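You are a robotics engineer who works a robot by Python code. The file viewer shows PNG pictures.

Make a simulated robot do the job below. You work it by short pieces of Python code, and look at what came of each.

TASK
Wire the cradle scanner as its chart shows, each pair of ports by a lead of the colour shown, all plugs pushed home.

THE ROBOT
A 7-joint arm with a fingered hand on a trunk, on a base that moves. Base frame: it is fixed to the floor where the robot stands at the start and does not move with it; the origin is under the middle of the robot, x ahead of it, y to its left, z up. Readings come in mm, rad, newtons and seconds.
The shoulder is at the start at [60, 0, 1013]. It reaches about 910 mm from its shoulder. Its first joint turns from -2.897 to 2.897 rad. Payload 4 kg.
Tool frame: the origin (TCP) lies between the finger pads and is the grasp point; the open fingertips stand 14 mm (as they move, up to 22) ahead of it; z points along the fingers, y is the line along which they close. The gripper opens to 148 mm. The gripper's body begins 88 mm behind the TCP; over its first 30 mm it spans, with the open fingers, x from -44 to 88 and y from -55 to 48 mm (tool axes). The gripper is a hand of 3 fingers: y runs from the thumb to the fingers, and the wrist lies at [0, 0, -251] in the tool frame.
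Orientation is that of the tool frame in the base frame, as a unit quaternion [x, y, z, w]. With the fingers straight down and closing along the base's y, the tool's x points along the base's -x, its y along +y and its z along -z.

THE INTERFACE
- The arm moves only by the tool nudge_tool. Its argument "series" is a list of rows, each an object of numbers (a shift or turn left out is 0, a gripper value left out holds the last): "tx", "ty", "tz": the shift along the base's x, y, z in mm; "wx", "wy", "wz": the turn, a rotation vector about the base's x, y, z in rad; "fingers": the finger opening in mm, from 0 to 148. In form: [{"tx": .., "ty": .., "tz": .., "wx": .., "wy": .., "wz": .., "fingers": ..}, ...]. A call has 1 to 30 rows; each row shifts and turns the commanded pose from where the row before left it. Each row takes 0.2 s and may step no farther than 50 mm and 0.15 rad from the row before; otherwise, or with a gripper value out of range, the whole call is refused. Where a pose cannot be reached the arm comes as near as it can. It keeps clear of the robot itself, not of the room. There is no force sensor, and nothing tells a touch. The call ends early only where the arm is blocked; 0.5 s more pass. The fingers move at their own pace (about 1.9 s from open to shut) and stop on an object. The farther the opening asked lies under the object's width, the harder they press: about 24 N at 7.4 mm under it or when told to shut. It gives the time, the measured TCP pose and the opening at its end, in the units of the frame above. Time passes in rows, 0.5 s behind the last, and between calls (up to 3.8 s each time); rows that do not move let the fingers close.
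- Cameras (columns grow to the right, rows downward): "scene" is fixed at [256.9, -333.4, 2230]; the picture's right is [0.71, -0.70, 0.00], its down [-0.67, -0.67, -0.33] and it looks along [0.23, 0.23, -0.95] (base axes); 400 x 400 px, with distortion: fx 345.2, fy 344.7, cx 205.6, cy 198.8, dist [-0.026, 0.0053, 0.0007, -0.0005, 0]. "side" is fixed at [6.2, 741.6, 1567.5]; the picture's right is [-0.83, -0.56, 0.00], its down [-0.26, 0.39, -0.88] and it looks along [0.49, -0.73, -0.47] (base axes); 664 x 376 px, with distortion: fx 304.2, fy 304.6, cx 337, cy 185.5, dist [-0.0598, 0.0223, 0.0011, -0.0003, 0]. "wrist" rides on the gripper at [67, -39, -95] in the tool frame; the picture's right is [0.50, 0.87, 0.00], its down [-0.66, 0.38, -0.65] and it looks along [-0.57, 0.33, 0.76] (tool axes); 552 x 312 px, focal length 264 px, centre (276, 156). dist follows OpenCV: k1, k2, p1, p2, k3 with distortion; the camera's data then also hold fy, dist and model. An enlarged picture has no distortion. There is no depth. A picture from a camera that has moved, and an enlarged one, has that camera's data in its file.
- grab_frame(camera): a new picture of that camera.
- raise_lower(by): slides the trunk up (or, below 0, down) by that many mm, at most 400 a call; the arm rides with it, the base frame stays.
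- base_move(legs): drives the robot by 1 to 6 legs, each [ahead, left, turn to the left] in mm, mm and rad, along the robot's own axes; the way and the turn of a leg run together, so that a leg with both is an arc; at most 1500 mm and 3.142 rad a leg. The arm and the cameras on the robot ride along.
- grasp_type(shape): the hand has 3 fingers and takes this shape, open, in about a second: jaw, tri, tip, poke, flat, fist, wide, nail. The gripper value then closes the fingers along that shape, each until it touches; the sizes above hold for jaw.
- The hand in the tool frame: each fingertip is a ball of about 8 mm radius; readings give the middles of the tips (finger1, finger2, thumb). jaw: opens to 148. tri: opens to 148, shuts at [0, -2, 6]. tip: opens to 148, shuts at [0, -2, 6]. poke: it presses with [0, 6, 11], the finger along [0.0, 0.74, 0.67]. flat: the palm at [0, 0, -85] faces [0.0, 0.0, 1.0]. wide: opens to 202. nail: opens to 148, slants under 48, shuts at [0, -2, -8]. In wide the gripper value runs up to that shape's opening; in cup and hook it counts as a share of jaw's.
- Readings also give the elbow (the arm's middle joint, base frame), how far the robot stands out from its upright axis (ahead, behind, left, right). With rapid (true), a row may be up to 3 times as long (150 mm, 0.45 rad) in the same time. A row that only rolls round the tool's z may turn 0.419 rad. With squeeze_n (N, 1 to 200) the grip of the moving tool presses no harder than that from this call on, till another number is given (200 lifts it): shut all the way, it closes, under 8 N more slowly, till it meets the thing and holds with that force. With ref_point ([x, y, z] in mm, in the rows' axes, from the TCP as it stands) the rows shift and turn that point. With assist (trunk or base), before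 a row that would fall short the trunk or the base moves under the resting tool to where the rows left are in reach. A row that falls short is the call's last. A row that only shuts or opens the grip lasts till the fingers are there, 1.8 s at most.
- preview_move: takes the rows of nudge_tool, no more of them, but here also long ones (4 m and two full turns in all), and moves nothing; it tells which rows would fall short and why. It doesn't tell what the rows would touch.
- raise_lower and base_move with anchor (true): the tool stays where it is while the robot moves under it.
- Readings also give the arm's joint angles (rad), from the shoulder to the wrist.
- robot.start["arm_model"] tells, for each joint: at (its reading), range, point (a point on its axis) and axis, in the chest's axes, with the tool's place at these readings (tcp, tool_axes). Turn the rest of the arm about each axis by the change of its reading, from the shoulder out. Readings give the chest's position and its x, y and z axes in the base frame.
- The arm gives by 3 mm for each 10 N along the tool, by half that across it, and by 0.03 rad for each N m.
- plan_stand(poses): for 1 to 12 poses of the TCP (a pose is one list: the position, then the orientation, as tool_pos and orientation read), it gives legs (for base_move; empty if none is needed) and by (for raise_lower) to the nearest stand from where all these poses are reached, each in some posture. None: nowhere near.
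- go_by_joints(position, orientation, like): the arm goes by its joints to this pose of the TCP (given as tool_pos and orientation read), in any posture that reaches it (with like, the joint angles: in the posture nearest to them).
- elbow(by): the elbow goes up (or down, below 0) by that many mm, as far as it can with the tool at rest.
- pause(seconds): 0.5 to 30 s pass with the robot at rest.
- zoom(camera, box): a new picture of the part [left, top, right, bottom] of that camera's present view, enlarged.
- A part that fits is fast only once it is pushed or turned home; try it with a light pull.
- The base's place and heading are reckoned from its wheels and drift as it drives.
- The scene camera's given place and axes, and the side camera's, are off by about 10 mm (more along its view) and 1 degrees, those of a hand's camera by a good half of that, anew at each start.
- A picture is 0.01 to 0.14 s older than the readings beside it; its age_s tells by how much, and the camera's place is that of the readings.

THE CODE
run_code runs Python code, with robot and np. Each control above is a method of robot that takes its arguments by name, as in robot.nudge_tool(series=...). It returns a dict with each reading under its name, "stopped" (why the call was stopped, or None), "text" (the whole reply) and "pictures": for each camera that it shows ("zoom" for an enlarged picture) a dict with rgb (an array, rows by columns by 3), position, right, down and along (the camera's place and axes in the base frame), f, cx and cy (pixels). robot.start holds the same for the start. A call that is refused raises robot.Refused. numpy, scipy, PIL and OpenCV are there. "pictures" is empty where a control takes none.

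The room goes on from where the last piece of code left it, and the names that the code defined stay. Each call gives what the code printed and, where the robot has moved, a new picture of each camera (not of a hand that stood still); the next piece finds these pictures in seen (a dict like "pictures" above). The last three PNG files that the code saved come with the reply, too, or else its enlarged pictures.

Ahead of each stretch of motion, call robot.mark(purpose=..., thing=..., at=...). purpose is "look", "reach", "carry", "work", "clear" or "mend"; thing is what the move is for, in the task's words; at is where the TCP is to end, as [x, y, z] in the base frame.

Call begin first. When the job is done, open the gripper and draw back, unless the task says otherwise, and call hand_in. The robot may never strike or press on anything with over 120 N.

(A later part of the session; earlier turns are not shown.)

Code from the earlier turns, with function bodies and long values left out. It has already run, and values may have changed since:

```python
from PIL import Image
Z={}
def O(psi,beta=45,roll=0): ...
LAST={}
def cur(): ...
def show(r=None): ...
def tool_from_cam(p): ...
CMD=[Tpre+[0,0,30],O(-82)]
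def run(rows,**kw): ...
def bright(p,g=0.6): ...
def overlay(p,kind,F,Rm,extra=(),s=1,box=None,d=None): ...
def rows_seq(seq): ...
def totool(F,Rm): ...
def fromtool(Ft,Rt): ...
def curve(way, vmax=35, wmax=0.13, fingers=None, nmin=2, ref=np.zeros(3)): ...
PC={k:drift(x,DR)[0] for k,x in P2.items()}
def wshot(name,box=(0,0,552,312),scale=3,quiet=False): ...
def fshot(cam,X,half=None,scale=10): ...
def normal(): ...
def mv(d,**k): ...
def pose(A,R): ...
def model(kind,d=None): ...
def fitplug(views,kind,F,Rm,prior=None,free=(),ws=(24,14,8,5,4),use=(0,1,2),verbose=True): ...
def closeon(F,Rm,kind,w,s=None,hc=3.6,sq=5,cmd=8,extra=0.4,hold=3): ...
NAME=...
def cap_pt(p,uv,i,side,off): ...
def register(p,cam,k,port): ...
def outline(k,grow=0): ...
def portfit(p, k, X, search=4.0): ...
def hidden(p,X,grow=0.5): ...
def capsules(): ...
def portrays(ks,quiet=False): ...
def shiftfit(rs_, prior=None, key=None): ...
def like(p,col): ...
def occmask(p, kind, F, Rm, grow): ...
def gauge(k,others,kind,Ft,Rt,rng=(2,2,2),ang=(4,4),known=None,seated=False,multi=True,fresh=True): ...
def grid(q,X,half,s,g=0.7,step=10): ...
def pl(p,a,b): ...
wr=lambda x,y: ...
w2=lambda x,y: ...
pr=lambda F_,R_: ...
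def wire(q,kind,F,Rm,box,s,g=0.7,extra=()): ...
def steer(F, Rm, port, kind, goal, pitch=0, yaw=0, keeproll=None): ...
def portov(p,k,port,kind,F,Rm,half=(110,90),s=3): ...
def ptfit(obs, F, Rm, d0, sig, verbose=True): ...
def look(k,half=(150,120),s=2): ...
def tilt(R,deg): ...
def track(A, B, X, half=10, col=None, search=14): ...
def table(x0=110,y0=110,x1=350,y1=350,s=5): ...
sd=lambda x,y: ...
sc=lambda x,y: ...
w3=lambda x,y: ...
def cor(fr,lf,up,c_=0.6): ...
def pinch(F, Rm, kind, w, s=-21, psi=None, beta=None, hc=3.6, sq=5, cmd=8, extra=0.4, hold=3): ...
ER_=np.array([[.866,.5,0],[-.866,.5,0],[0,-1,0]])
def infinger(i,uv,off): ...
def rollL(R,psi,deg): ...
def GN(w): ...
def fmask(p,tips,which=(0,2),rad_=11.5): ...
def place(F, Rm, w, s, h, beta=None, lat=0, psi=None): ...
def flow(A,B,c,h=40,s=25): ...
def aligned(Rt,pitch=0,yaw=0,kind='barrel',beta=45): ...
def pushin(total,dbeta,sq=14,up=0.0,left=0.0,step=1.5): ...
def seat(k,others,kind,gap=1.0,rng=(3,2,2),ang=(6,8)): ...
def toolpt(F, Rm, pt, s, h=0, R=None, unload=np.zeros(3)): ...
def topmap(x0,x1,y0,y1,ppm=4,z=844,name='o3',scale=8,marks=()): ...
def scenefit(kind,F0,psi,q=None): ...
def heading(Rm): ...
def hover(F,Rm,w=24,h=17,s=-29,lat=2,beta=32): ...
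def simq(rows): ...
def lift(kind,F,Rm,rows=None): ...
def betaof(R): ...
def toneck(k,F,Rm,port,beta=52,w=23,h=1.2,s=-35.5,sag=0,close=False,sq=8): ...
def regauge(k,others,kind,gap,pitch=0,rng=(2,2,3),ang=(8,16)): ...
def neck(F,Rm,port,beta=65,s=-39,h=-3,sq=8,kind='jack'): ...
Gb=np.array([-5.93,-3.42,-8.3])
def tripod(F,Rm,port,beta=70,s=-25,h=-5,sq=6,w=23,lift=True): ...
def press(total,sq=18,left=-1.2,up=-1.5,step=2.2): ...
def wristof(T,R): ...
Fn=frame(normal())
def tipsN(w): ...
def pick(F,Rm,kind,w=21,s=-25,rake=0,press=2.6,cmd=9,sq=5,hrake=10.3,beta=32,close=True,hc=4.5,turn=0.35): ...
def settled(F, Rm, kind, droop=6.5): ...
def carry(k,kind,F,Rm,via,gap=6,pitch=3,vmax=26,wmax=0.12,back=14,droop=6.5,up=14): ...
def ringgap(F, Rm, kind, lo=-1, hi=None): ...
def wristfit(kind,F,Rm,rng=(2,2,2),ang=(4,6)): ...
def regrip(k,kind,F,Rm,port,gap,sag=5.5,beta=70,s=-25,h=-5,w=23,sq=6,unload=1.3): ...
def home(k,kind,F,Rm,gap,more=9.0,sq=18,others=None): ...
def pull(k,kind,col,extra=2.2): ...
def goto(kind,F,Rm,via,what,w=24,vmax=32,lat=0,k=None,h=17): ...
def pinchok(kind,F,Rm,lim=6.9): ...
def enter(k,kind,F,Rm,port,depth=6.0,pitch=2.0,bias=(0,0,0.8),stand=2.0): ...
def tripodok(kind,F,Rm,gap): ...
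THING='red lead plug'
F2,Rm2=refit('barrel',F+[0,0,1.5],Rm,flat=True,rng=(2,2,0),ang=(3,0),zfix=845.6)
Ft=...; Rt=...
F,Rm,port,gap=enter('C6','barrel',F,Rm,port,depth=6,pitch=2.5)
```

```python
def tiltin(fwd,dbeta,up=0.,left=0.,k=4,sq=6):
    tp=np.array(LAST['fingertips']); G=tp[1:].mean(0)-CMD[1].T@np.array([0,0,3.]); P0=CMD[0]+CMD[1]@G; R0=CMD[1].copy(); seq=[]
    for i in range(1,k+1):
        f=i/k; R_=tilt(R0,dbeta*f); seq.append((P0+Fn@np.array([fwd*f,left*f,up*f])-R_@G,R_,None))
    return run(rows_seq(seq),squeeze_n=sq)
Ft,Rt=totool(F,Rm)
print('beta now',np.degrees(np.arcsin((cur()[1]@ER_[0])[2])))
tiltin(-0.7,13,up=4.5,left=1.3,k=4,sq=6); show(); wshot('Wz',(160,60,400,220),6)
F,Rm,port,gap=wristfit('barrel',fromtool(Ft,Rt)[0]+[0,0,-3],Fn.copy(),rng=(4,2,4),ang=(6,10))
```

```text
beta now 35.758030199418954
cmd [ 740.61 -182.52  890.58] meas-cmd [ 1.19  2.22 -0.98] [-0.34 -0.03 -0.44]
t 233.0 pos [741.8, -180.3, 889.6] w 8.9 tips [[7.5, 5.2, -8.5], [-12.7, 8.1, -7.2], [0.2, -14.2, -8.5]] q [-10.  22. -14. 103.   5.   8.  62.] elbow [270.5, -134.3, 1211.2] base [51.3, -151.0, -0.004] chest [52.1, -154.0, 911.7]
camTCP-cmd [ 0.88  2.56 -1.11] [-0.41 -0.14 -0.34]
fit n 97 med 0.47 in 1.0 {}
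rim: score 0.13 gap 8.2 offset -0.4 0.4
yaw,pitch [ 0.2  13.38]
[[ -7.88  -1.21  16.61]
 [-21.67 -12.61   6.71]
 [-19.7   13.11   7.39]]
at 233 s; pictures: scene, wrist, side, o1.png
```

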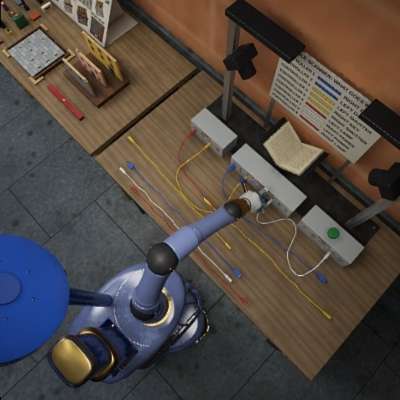

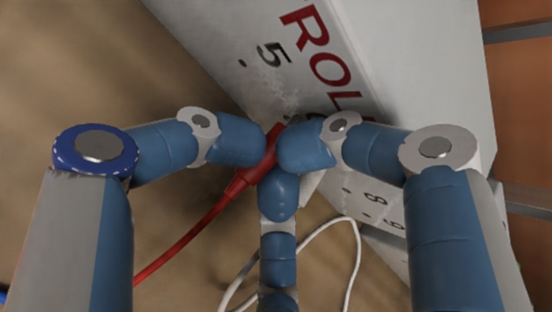

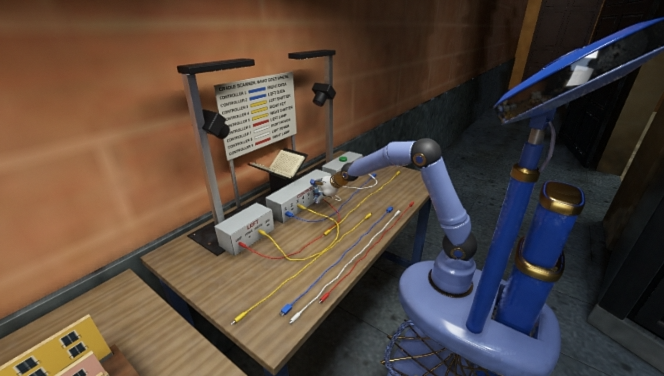

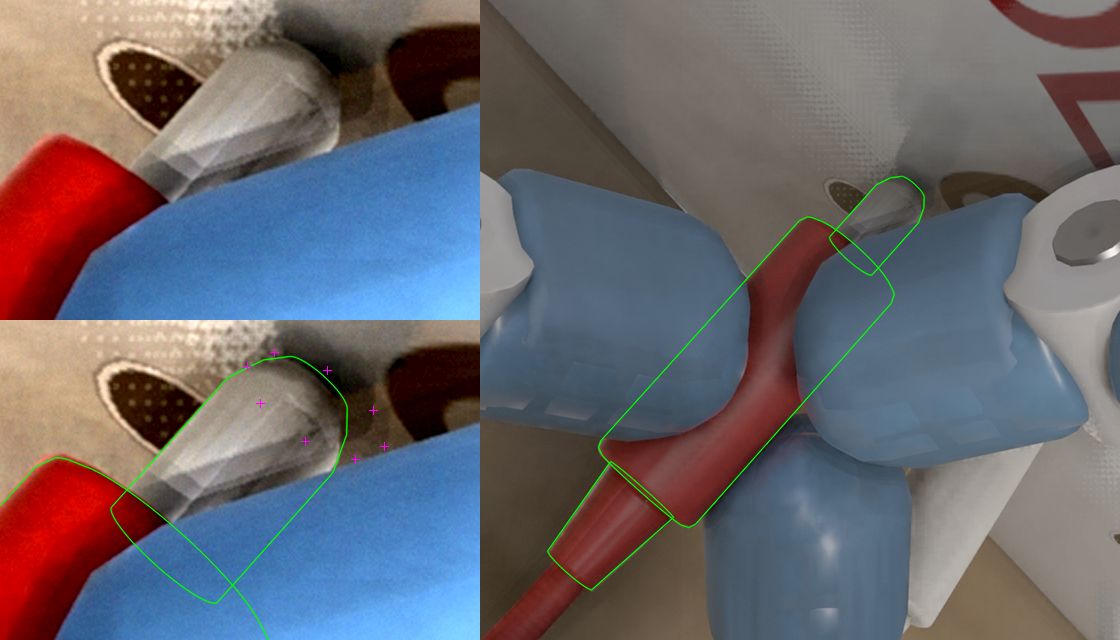

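```python
Ft,Rt=totool(F,Rm)
F,Rm,port,e=gauge('C6',['C5','C4','C8'],'barrel',Ft,Rt,rng=(1,1,1),ang=(3,3))
```

```text
camTCP-cmd [ 0.88  2.56 -1.11] [-0.41 -0.14 -0.34]
   C6 q 0.59 grow -0.05 on z [-2.08  0.73  0.  ] DROP
   C5 q 1.0 grow 0.02 on z [-2.18  0.16  0.  ] 
   C8 q 1.0 grow -0.01 on z [-1.87  0.94  0.  ] 
fit n 128 med 0.49 in 0.88 {}
wrist TIP (in,left,up) [0.27 2.58 9.84] yaw,pitch [-0.2  12.73] roll -0.6
fit n 143 med 0.51 in 0.89 {}
three TIP (in,left,up) [0.27 2.59 9.87] yaw,pitch [-0.17 12.77] roll -0.6
shift [-1.6  -0.17 -0.84] in tool [5.78 1.83 9.84] [0.76 0.32 0.57]
[[ -8.02  -1.06  16.89]
 [-21.63 -12.54   6.82]
 [-19.84  13.19   7.57]]
at 233 s; pictures: o2.png, o1.png
```

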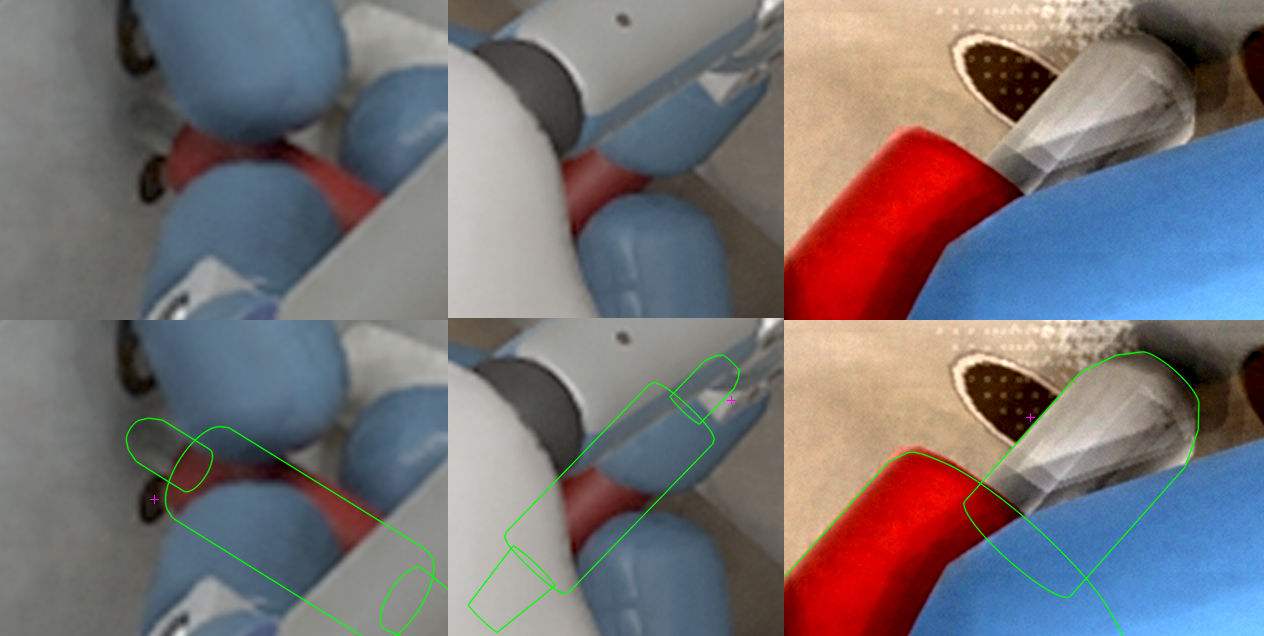

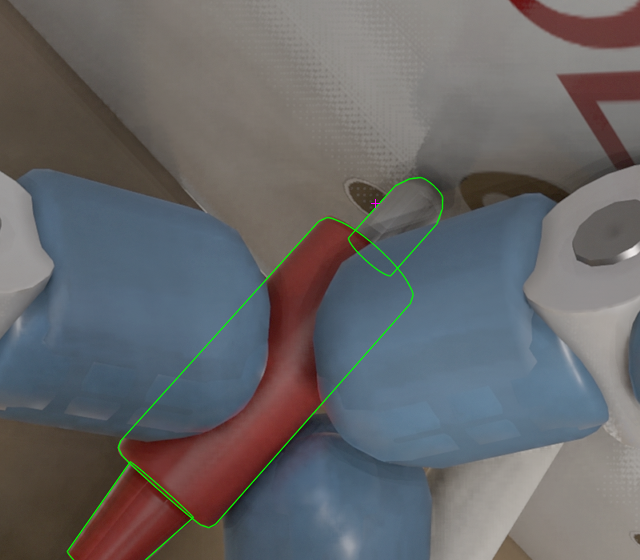

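```python
robot.mark(purpose='mend',thing=THING+' into '+NAME['C6'],at=(CMD[0]+[3,-2,-7]).tolist())
Ft,Rt=totool(F,Rm)
P_,R_,tip_t=steer(F,Rm,port,'barrel',(-1.8,0,-0.3),pitch=11)
t0=CMD[0]+CMD[1]@tip_t
run(curve([(t0+[-2.3,0,-1],CMD[1].copy()),(P_,R_)],vmax=6,wmax=0.05,ref=tip_t)); show()
F,Rm,port,e=gauge('C6',['C5','C4','C8'],'barrel',Ft,Rt,rng=(1,1,1),ang=(3,3))
```

```text
cmd [ 738.52 -185.14  881.07] meas-cmd [-0.52  2.14  0.53] [ 0.02 -0.25 -0.15]
t 234.1 pos [738.0, -183.0, 881.6] w 8.8 tips [[7.5, 5.2, -8.5], [-11.3, 7.7, -6.8], [0.2, -14.2, -8.5]] q [ -8.  22. -11. 103.   6.  10.  61.] elbow [273.9, -141.4, 1209.5] base [51.2, -151.0, -0.004] chest [51.9, -153.9, 911.7]
camTCP-cmd [-1.1   0.87  0.45] [ 0.05 -0.21 -0.12]
   C6 q 1.0 grow -0.01 on z [-3.16 -0.35  0.  ] 
   C5 q 1.0 grow 0.01 on z [-3.29 -0.94  0.  ] 
   C8 q 1.0 grow -0.01 on z [-2.91  0.67  0.  ] 
fit n 131 med 0.62 in 0.81 {}
wrist TIP (in,left,up) [-2.89  1.06  2.18] yaw,pitch [2.24 9.68] roll 0.1
fit n 147 med 0.5 in 0.88 {}
three TIP (in,left,up) [-2.9   1.05  2.19] yaw,pitch [2.21 9.67] roll 0.3
shift [-2.23 -1.49 -1.55] in tool [6.63 1.09 9.66] [0.76 0.28 0.58]
[[ -8.77  -1.81  16.34]
 [-21.36 -11.88   6.2 ]
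 [-19.84  12.87   6.76]]
at 234 s; pictures: scene, wrist, side, o2.png, o1.png
```

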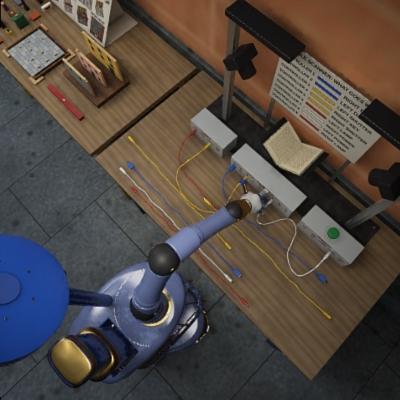

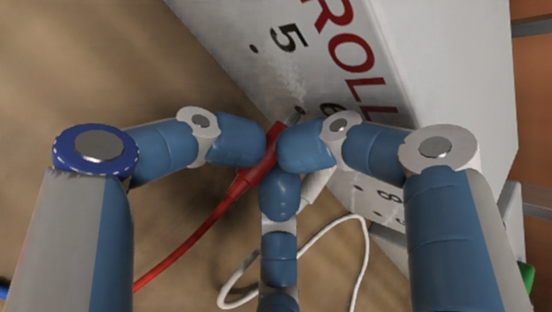

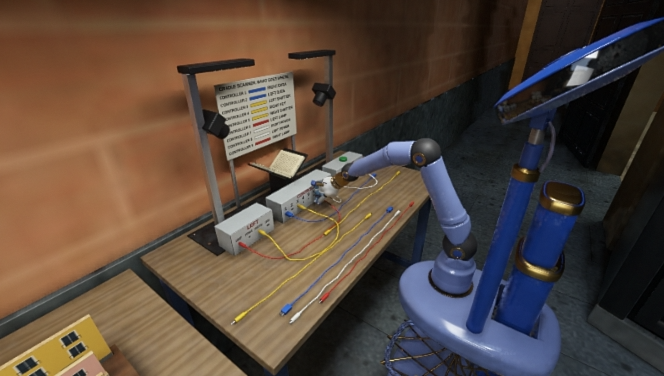

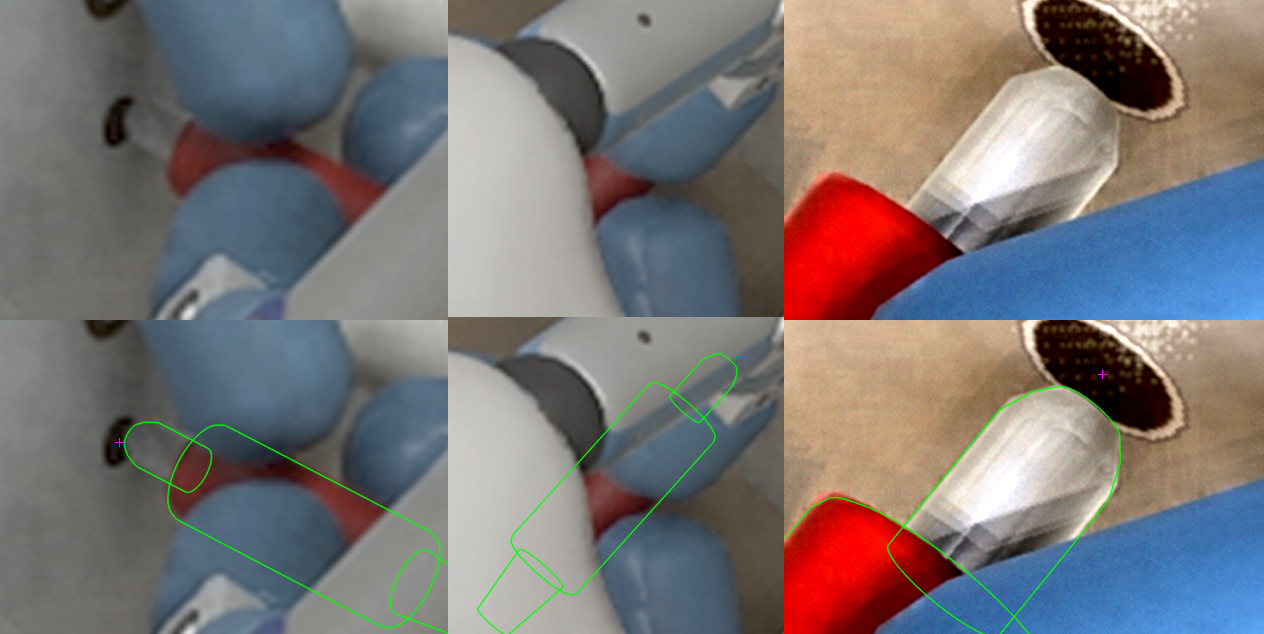

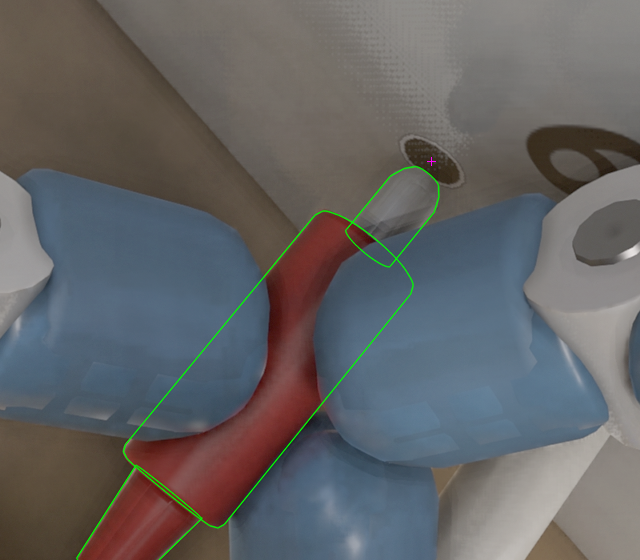

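```python
robot.mark(purpose='work',thing=THING+' into '+NAME['C6'],at=(CMD[0]+[6,-1,-2]).tolist())
Ft,Rt=totool(F,Rm)
run([mv((0.9,-0.9,-2.0)),mv((1.2,0,-0.2)),mv((2.0,0,0.2)),mv((2.0,0,0.4))]); show(); wshot('Wz',(160,60,400,220),6)
F,Rm,port,gap=wristfit('barrel',*fromtool(Ft,Rt),rng=(2,1,1),ang=(4,6))
a=fshot('side',PC['C6']-normal()*15,half=(14,9),scale=30); Image.fromarray(bright(a,0.7)['rgb']).save('o2.png')
```

```text
cmd [ 744.6  -186.14  879.47] meas-cmd [-2.2   2.34 -0.47] [-0.18 -0.06 -0.39]
t 235.2 pos [742.4, -183.8, 879.0] w 8.9 tips [[6.8, 5.1, -8.7], [-11.2, 6.9, -6.8], [-0.5, -14.3, -7.0]] q [ -8.  23. -11. 102.   6.  10.  61.] elbow [280.7, -138.6, 1207.2] base [51.2, -151.0, -0.004] chest [54.1, -154.4, 911.9]
camTCP-cmd [-2.27  4.09 -0.03] [ 0.    0.03 -0.11]
fit n 98 med 0.5 in 0.92 {}
rim: score 0.55 gap 9.3 offset -0.2 0.4
yaw,pitch [-3.32  7.9 ]
[[ -8.6   -1.88  16.76]
 [-19.45 -11.97   6.21]
 [-19.74  11.77   5.72]]
at 235 s; pictures: scene, wrist, side, o1.png, o2.png
```

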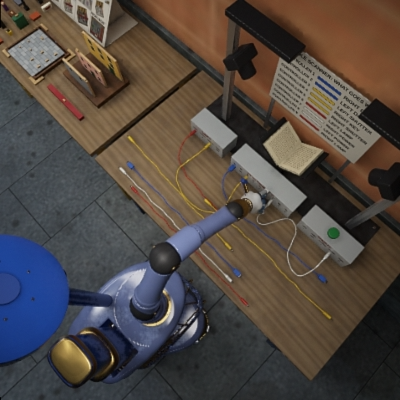

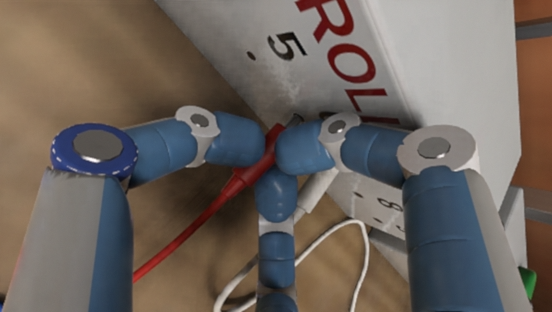

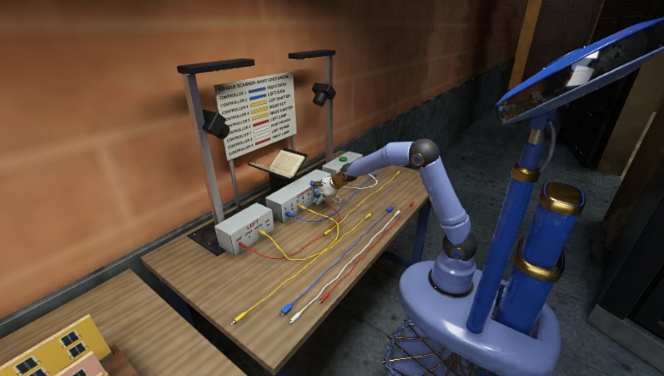

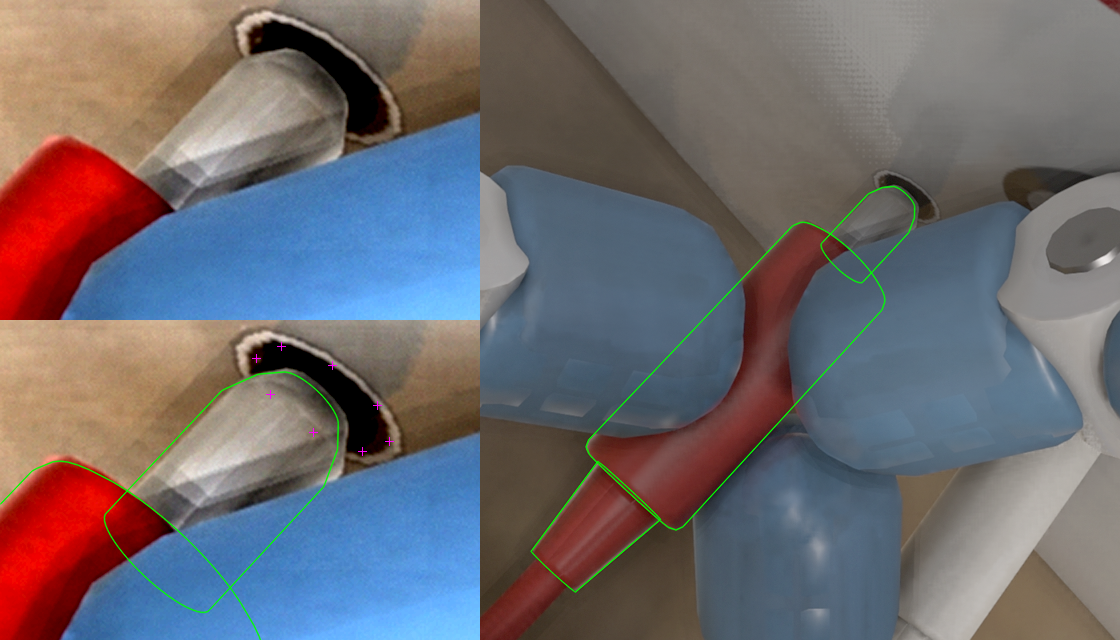

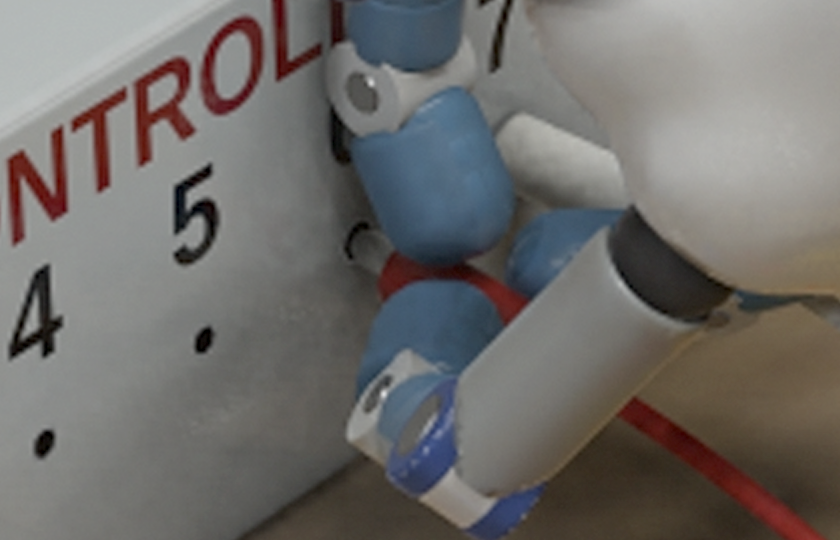

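```python
Ft,Rt=totool(F,Rm)
F,Rm,port,e=gauge('C6',['C5','C4','C8'],'barrel',Ft,Rt,rng=(1,1,1),ang=(3,3))
print('beta now',np.degrees(np.arcsin((cur()[1]@ER_[0])[2])))
```

```text
camTCP-cmd [-2.27  4.09 -0.03] [ 0.    0.03 -0.11]
   C6 q 0.78 grow 0.05 on z [-2.39  1.57  0.  ] DROP
   C5 q 1.0 grow 0.05 on z [-2.45  1.08  0.  ] 
   C8 q 1.0 grow 0.0 on z [-2.16  2.42  0.  ] 
fit n 130 med 0.55 in 0.95 {}
wrist TIP (in,left,up) [ 0.38 -0.4  -0.68] yaw,pitch [-2.33  9.8 ] roll 0.8
fit n 147 med 0.56 in 0.93 {}
three TIP (in,left,up) [ 0.38 -0.4  -0.69] yaw,pitch [-2.33  9.75] roll 0.8
shift [-1.65  0.63 -1.24] in tool [5.27 1.49 9.29] [0.73 0.36 0.58]
[[ -8.1   -1.97  16.41]
 [-19.46 -11.9    6.25]
 [-19.37  11.84   5.7 ]]
beta now 45.68790141521269
at 235 s; pictures: o2.png, o1.png
```

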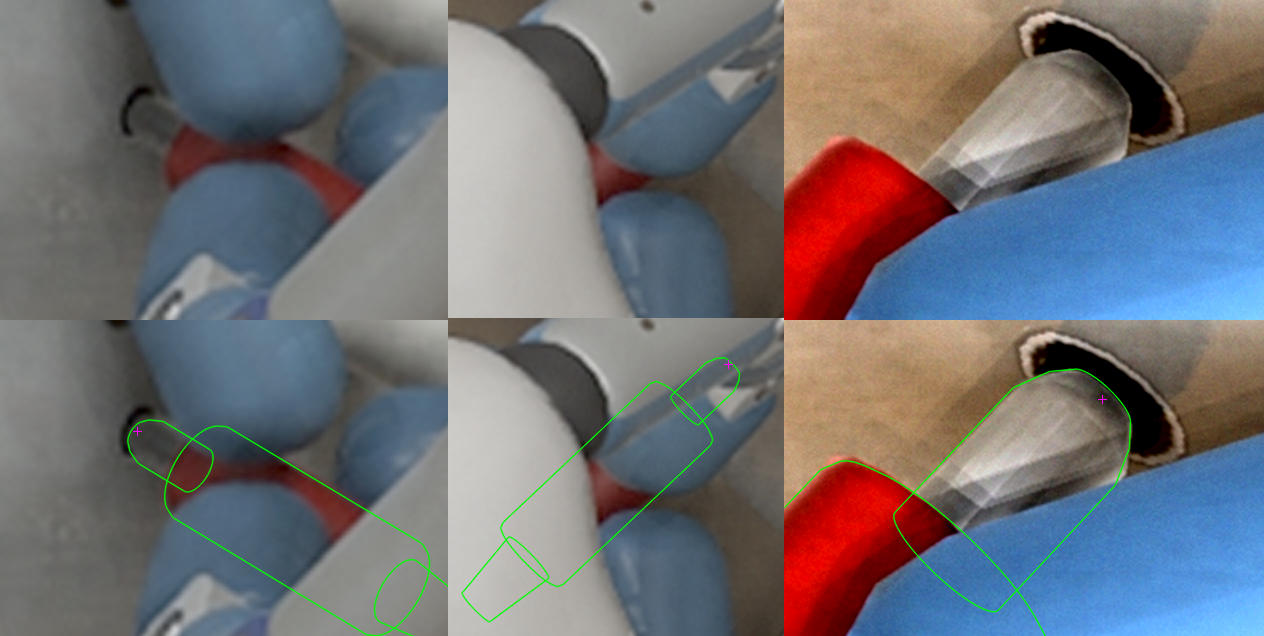

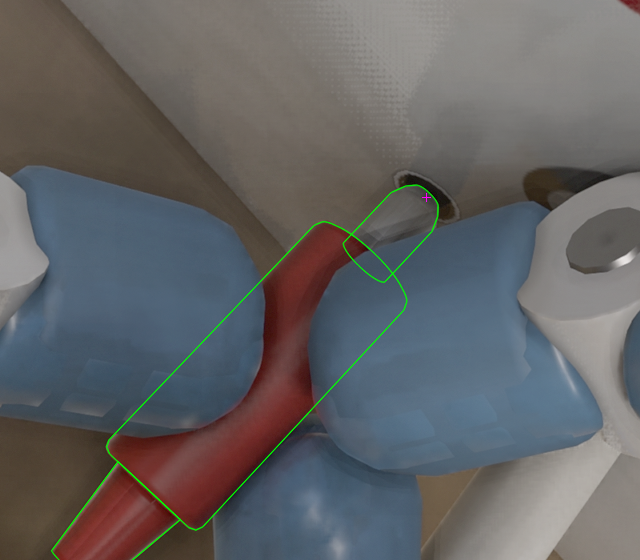

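```python
Ft,Rt=totool(F,Rm); tip_t=Ft+Rt[:,0]*9; t0=CMD[0]+CMD[1]@tip_t; R0=CMD[1].copy()
seq=[]
for d,b in (((0.0,0.1,0.9),1.5),((1.3,0.2,1.2),3.5)):
    R_=tilt(R0,b); seq.append((t0+Fn@np.array(d)-R_@tip_t,R_,None))
run(rows_seq(seq)); show(); wshot('Wz',(160,60,400,220),6)
F,Rm,port,gap=wristfit('barrel',*fromtool(Ft,Rt),rng=(2,1,1),ang=(4,6))
a=fshot('side',PC['C6']-normal()*15,half=(14,9),scale=30); Image.fromarray(bright(a,0.7)['rgb']).save('o2.png')
```

```text
cmd [ 745.87 -185.96  879.49] meas-cmd [-2.07  1.46 -1.09] [-0.2   0.27 -0.15]
t 236.3 pos [743.8, -184.5, 878.4] w 8.8 tips [[8.4, 4.3, -9.7], [-12.4, 6.1, -8.0], [-0.5, -14.3, -7.0]] q [ -7.  23. -11. 104.   6.   4.  60.] elbow [275.1, -140.8, 1208.7] base [51.2, -151.0, -0.004] chest [54.2, -154.3, 911.9]
camTCP-cmd [-2.59  1.34  1.17] [-0.23  0.21 -0.25]
fit n 99 med 0.39 in 0.91 {}
rim: score 0.52 gap 8.6 offset -0.6 0.0
yaw,pitch [-1.91 10.29]
[[ -8.22  -1.04  17.94]
 [-21.27 -12.16   5.92]
 [-19.07  11.36   5.25]]
at 236 s; pictures: scene, wrist, side, o1.png, o2.png
```

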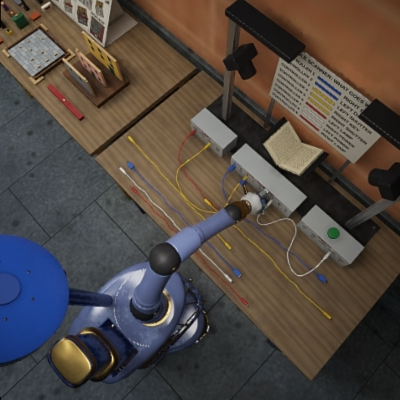

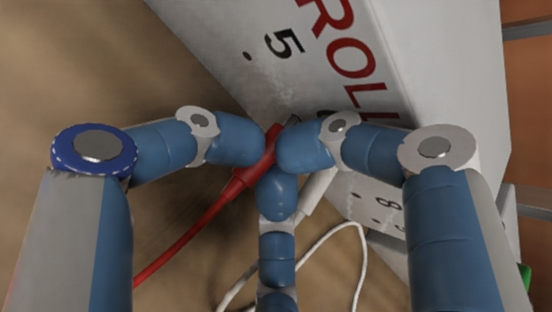

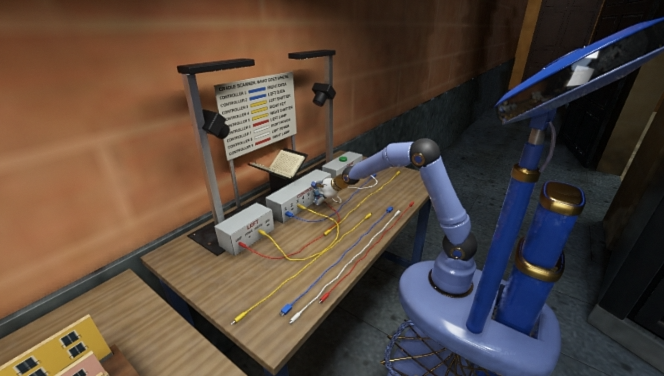

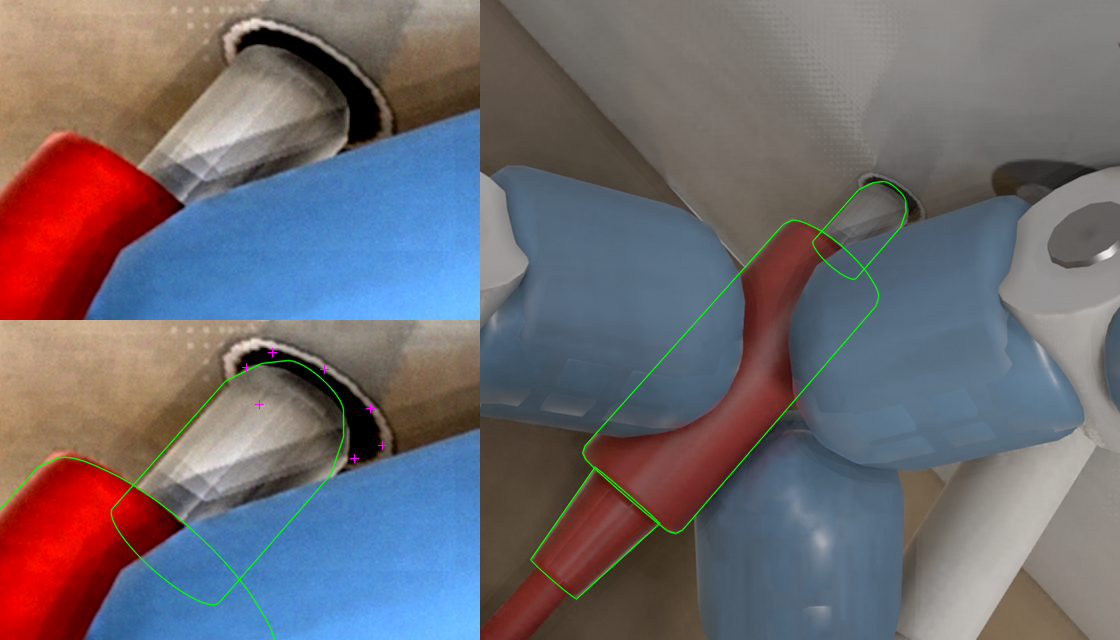

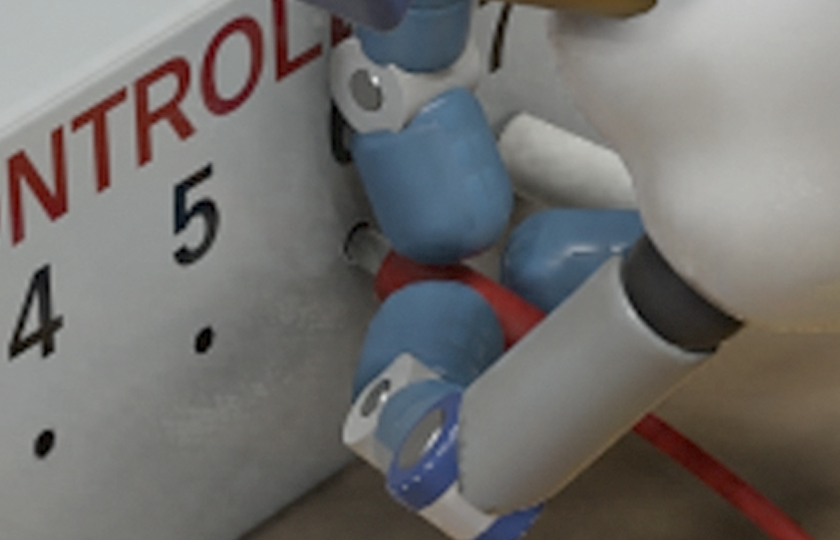

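```python
Ft,Rt=totool(F,Rm); tip_t=Ft+Rt[:,0]*9; t0=CMD[0]+CMD[1]@tip_t; R0=CMD[1].copy()
seq=[]
for d,b in (((1.2,-0.2,0.7),2.0),((2.6,-0.3,1.7),4.0)):
    R_=tilt(R0,b); seq.append((t0+Fn@np.array(d)-R_@tip_t,R_,None))
run(rows_seq(seq)); show(); wshot('Wz',(160,60,400,220),6)
F,Rm,port,gap=wristfit('barrel',*fromtool(Ft,Rt),rng=(2,1,1),ang=(4,6))
a=fshot('side',PC['C6']-normal()*15,half=(14,9),scale=30); Image.fromarray(bright(a,0.7)['rgb']).save('o2.png')
```

```text
cmd [ 748.44 -186.3   879.86] meas-cmd [-2.64  2.6  -0.96] [-0.14 -0.05 -0.18]
t 237.0 pos [745.8, -183.7, 878.9] w 8.9 tips [[8.4, 4.3, -9.7], [-12.4, 6.1, -8.0], [-0.5, -14.3, -7.0]] q [ -6.  23.  -9. 107.   6.  -3.  59.] elbow [276.3, -145.0, 1208.4] base [51.2, -151.0, -0.004] chest [54.2, -154.3, 911.9]
camTCP-cmd [-2.65  1.35  0.02] [-0.28 -0.01 -0.17]
fit n 104 med 0.45 in 0.89 {}
rim: score 0.41 gap 7.8 offset -0.2 0.0
yaw,pitch [-3.3  11.55]
[[ -7.37  -1.18  18.12]
 [-19.5  -12.54   5.37]
 [-17.87  11.04   4.97]]
at 237 s; pictures: scene, wrist, side, o1.png, o2.png
```

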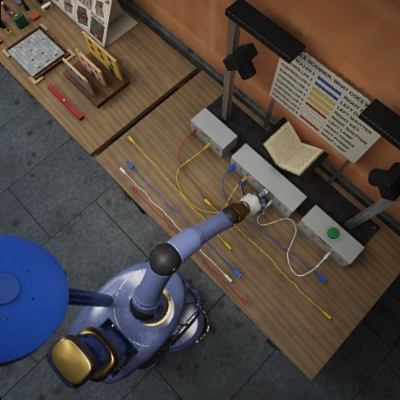

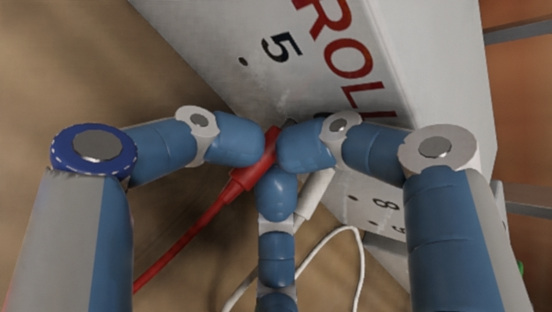

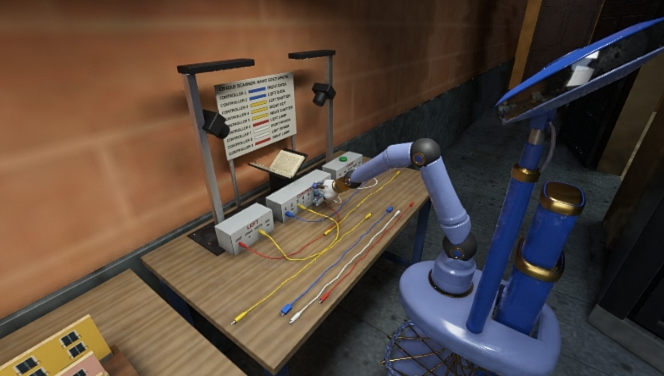

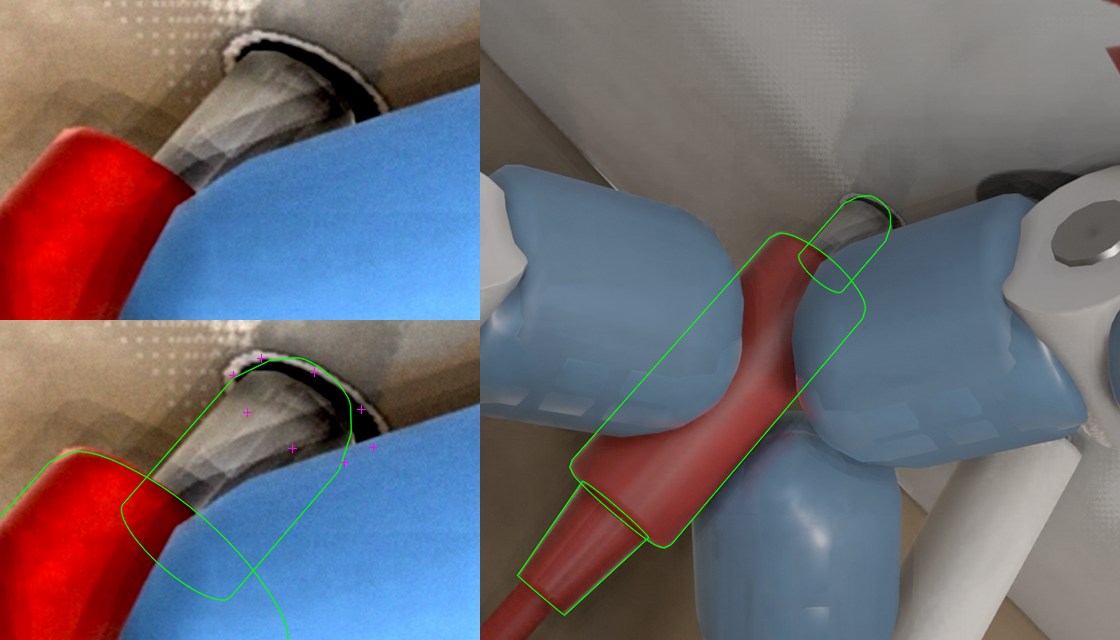

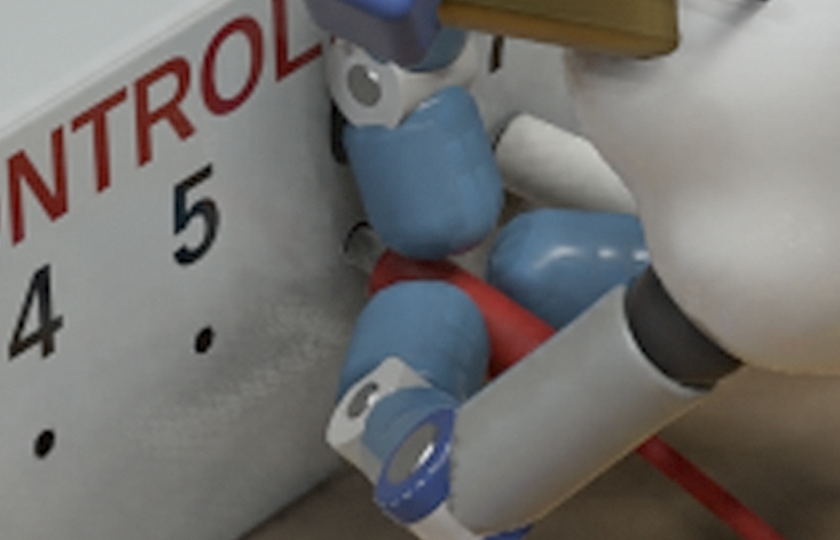

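```python
Ft,Rt=totool(F,Rm); tp=np.array(LAST['fingertips']); G=tp[1:].mean(0)-CMD[1].T@np.array([0,0,3.]); P0=CMD[0]+CMD[1]@G; R0=CMD[1].copy()
seq=[]
for d,b in (((0.3,-0.5,1.8),0),((0.8,-1.0,3.6),1),((1.7,-1.3,5.0),3),((2.8,-1.3,5.3),6)):
    R_=tilt(R0,b); seq.append((P0+Fn@np.array(d)-R_@G,R_,None))
run(rows_seq(seq)); show(); wshot('Wz',(160,60,400,220),6)
T,R=tool_from_cam(Z['Wz']); Gw=T+R@(np.array(LAST['fingertips'])[1:].mean(0))
F,Rm,port,gap=wristfit('barrel',Gw+Fn@[18,0,-5.3],Fn.copy(),rng=(3,1,2),ang=(4,8))
a=fshot('side',PC['C6']-normal()*15,half=(14,9),scale=30); Image.fromarray(bright(a,0.7)['rgb']).save('o2.png')
```

```text
cmd [ 750.69 -187.64  886.23] meas-cmd [-2.29  2.64 -1.23] [-0.03  0.26 -0.25]
t 238.2 pos [748.4, -185.0, 885.0] w 9.0 tips [[8.4, 4.3, -9.7], [-12.4, 6.1, -8.0], [0.5, -14.8, -6.8]] q [ -4.  22.  -6. 111.   6. -12.  60.] elbow [272.9, -146.7, 1208.3] base [51.2, -151.0, -0.004] chest [54.1, -154.3, 912.0]
camTCP-cmd [-2.26  2.5   0.47] [-0.15  0.46 -0.31]
fit n 110 med 0.4 in 0.97 {}
rim: score 0.47 gap 7.7 offset -0.2 0.0
yaw,pitch [-1.05 -0.38]
[[ -9.75  -1.05  20.13]
 [-17.94 -11.95   4.23]
 [-14.72  12.42   4.98]]
at 238 s; pictures: scene, wrist, side, o1.png, o2.png
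```

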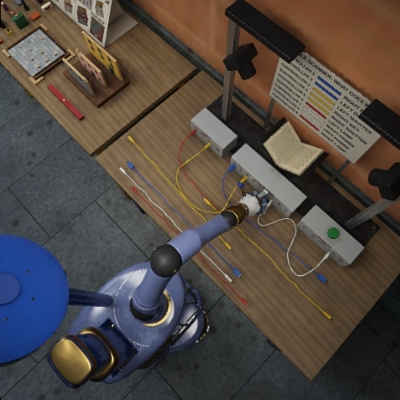

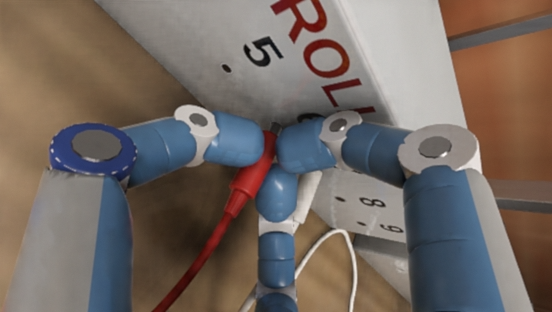

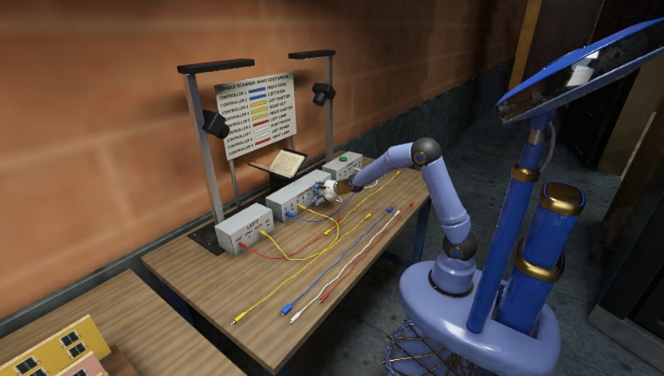

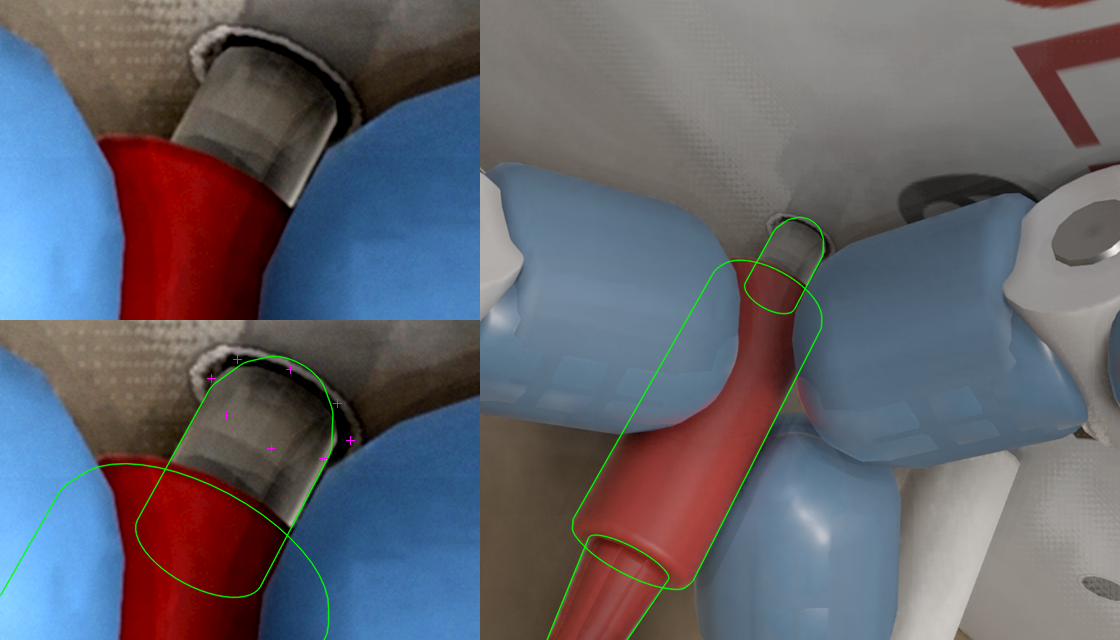

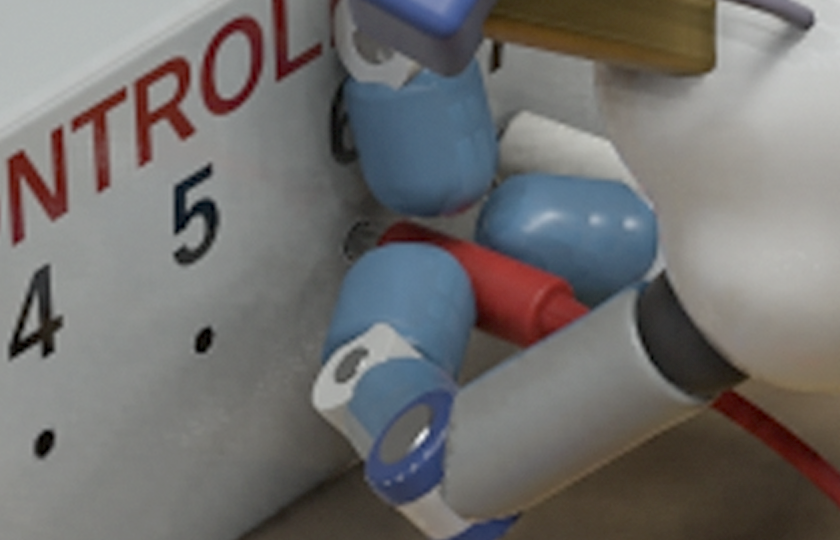

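```python
Ft,Rt=totool(F,Rm); tp=np.array(LAST['fingertips']); G=tp[1:].mean(0)-CMD[1].T@np.array([0,0,3.]); P0=CMD[0]+CMD[1]@G; R0=CMD[1].copy()
seq=[]
for d,b in (((0.5,-0.2,0.0),0),((1.6,-0.4,-0.2),0),((2.8,-0.4,-0.3),1),((4.0,-0.4,-0.3),2.5)):
    R_=tilt(R0,b); seq.append((P0+Fn@np.array(d)-R_@G,R_,None))
run(rows_seq(seq),squeeze_n=11); show(); wshot('Wz',(160,60,400,220),6)
F,Rm,port,gap=wristfit('barrel',*fromtool(Ft,Rt),rng=(3,1,2),ang=(4,8))
a=fshot('side',PC['C6']-normal()*15,half=(14,9),scale=30); Image.fromarray(bright(a,0.7)['rgb']).save('o2.png')
```

```text
cmd [ 754.43 -188.1   886.36] meas-cmd [-3.53  3.9  -0.36] [ 0.05  0.17 -0.33]
t 239.4 pos [750.9, -184.2, 886.0] w 9.2 tips [[8.4, 4.3, -9.7], [-12.0, 4.9, -7.7], [0.5, -14.8, -6.8]] q [ -3.  23.  -5. 112.   6. -16.  60.] elbow [278.3, -149.7, 1207.5] base [51.2, -151.0, -0.004] chest [53.9, -154.0, 911.9]
camTCP-cmd [-4.41  4.11  1.65] [-0.02  0.17 -0.36]
fit n 115 med 0.45 in 0.97 {}
rim: score 0.46 gap 6.2 offset 0.2 0.4
yaw,pitch [-2.63  0.06]
[[ -8.55  -1.9   20.32]
 [-15.59 -11.71   3.74]
 [-13.25  11.49   5.01]]
at 239 s; pictures: scene, wrist, side, o1.png, o2.png
```

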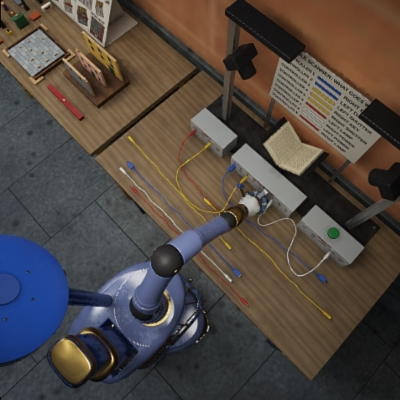

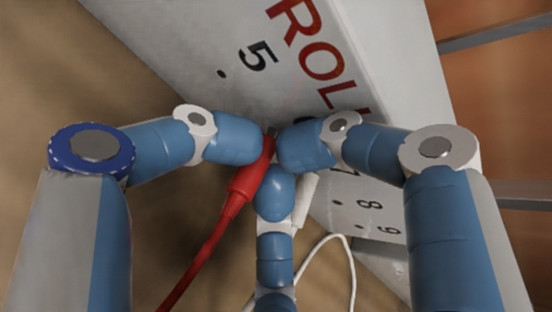

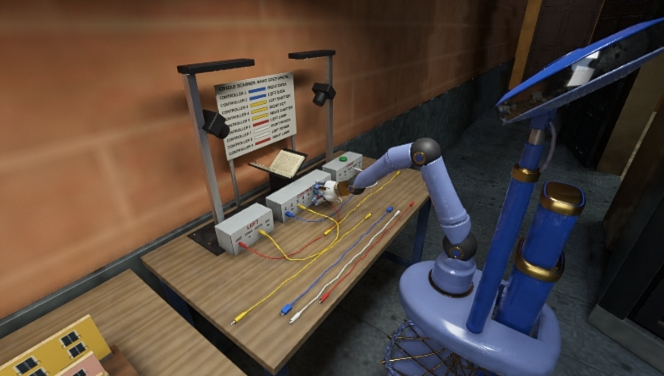

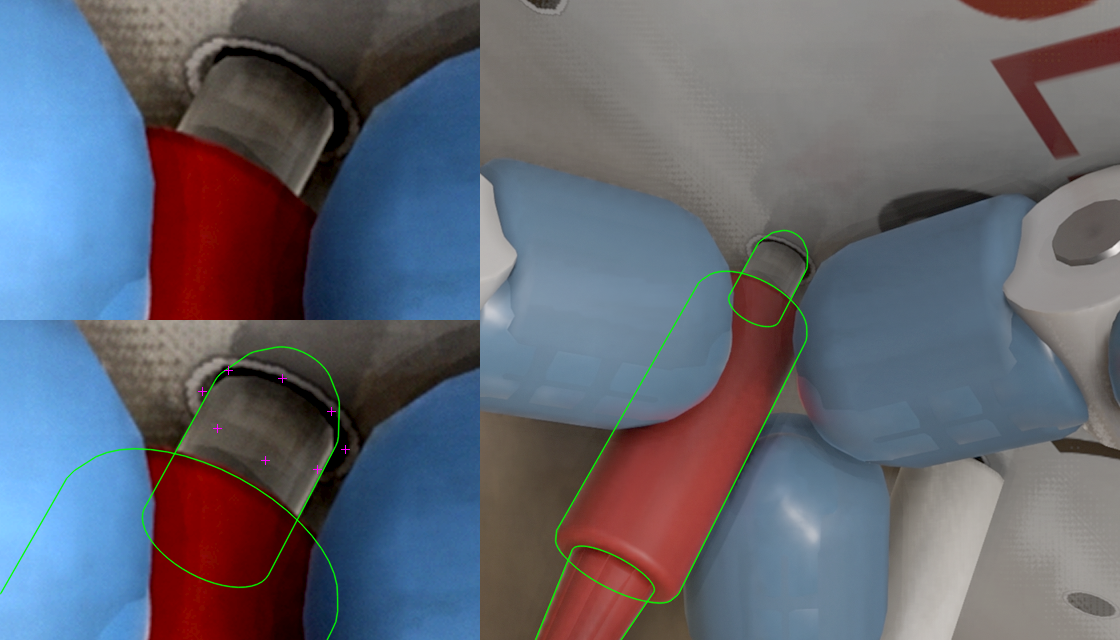

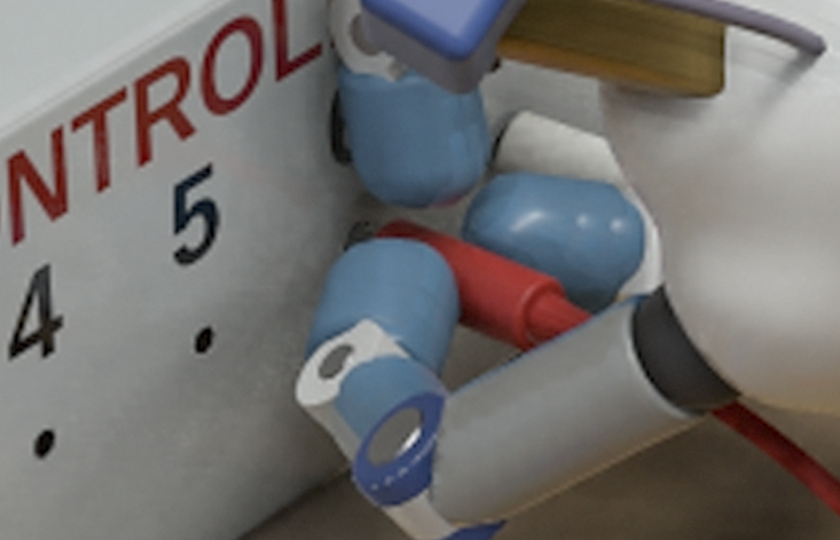

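```python
p=wshot('Wf',(200,130,380,312),5)
Fw=PC['C7']+(port-PC['C6'])
Image.fromarray(overlay(p,'barrel',Fw,Fn.copy(),s=1)).save('o1.png')
a=fshot('scene',PC['C7']-normal()*25,half=(16,16),scale=24); Image.fromarray(bright(a,0.7)['rgb']).save('o2.png')
print(port,PC['C6'],PC['C7']); print(ER_, Gb)
```

```text
camTCP-cmd [-4.41  4.11  1.65] [-0.02  0.17 -0.36]
[ 760.9  -182.37  881.04] [ 762.9  -182.55  880.22] [ 762.39 -218.49  880.23]
[[ 0.87  0.5   0.  ]
 [-0.87  0.5   0.  ]
 [ 0.   -1.    0.  ]] [-5.93 -3.42 -8.3 ]
at 239 s; pictures: o1.png, o2.png
```

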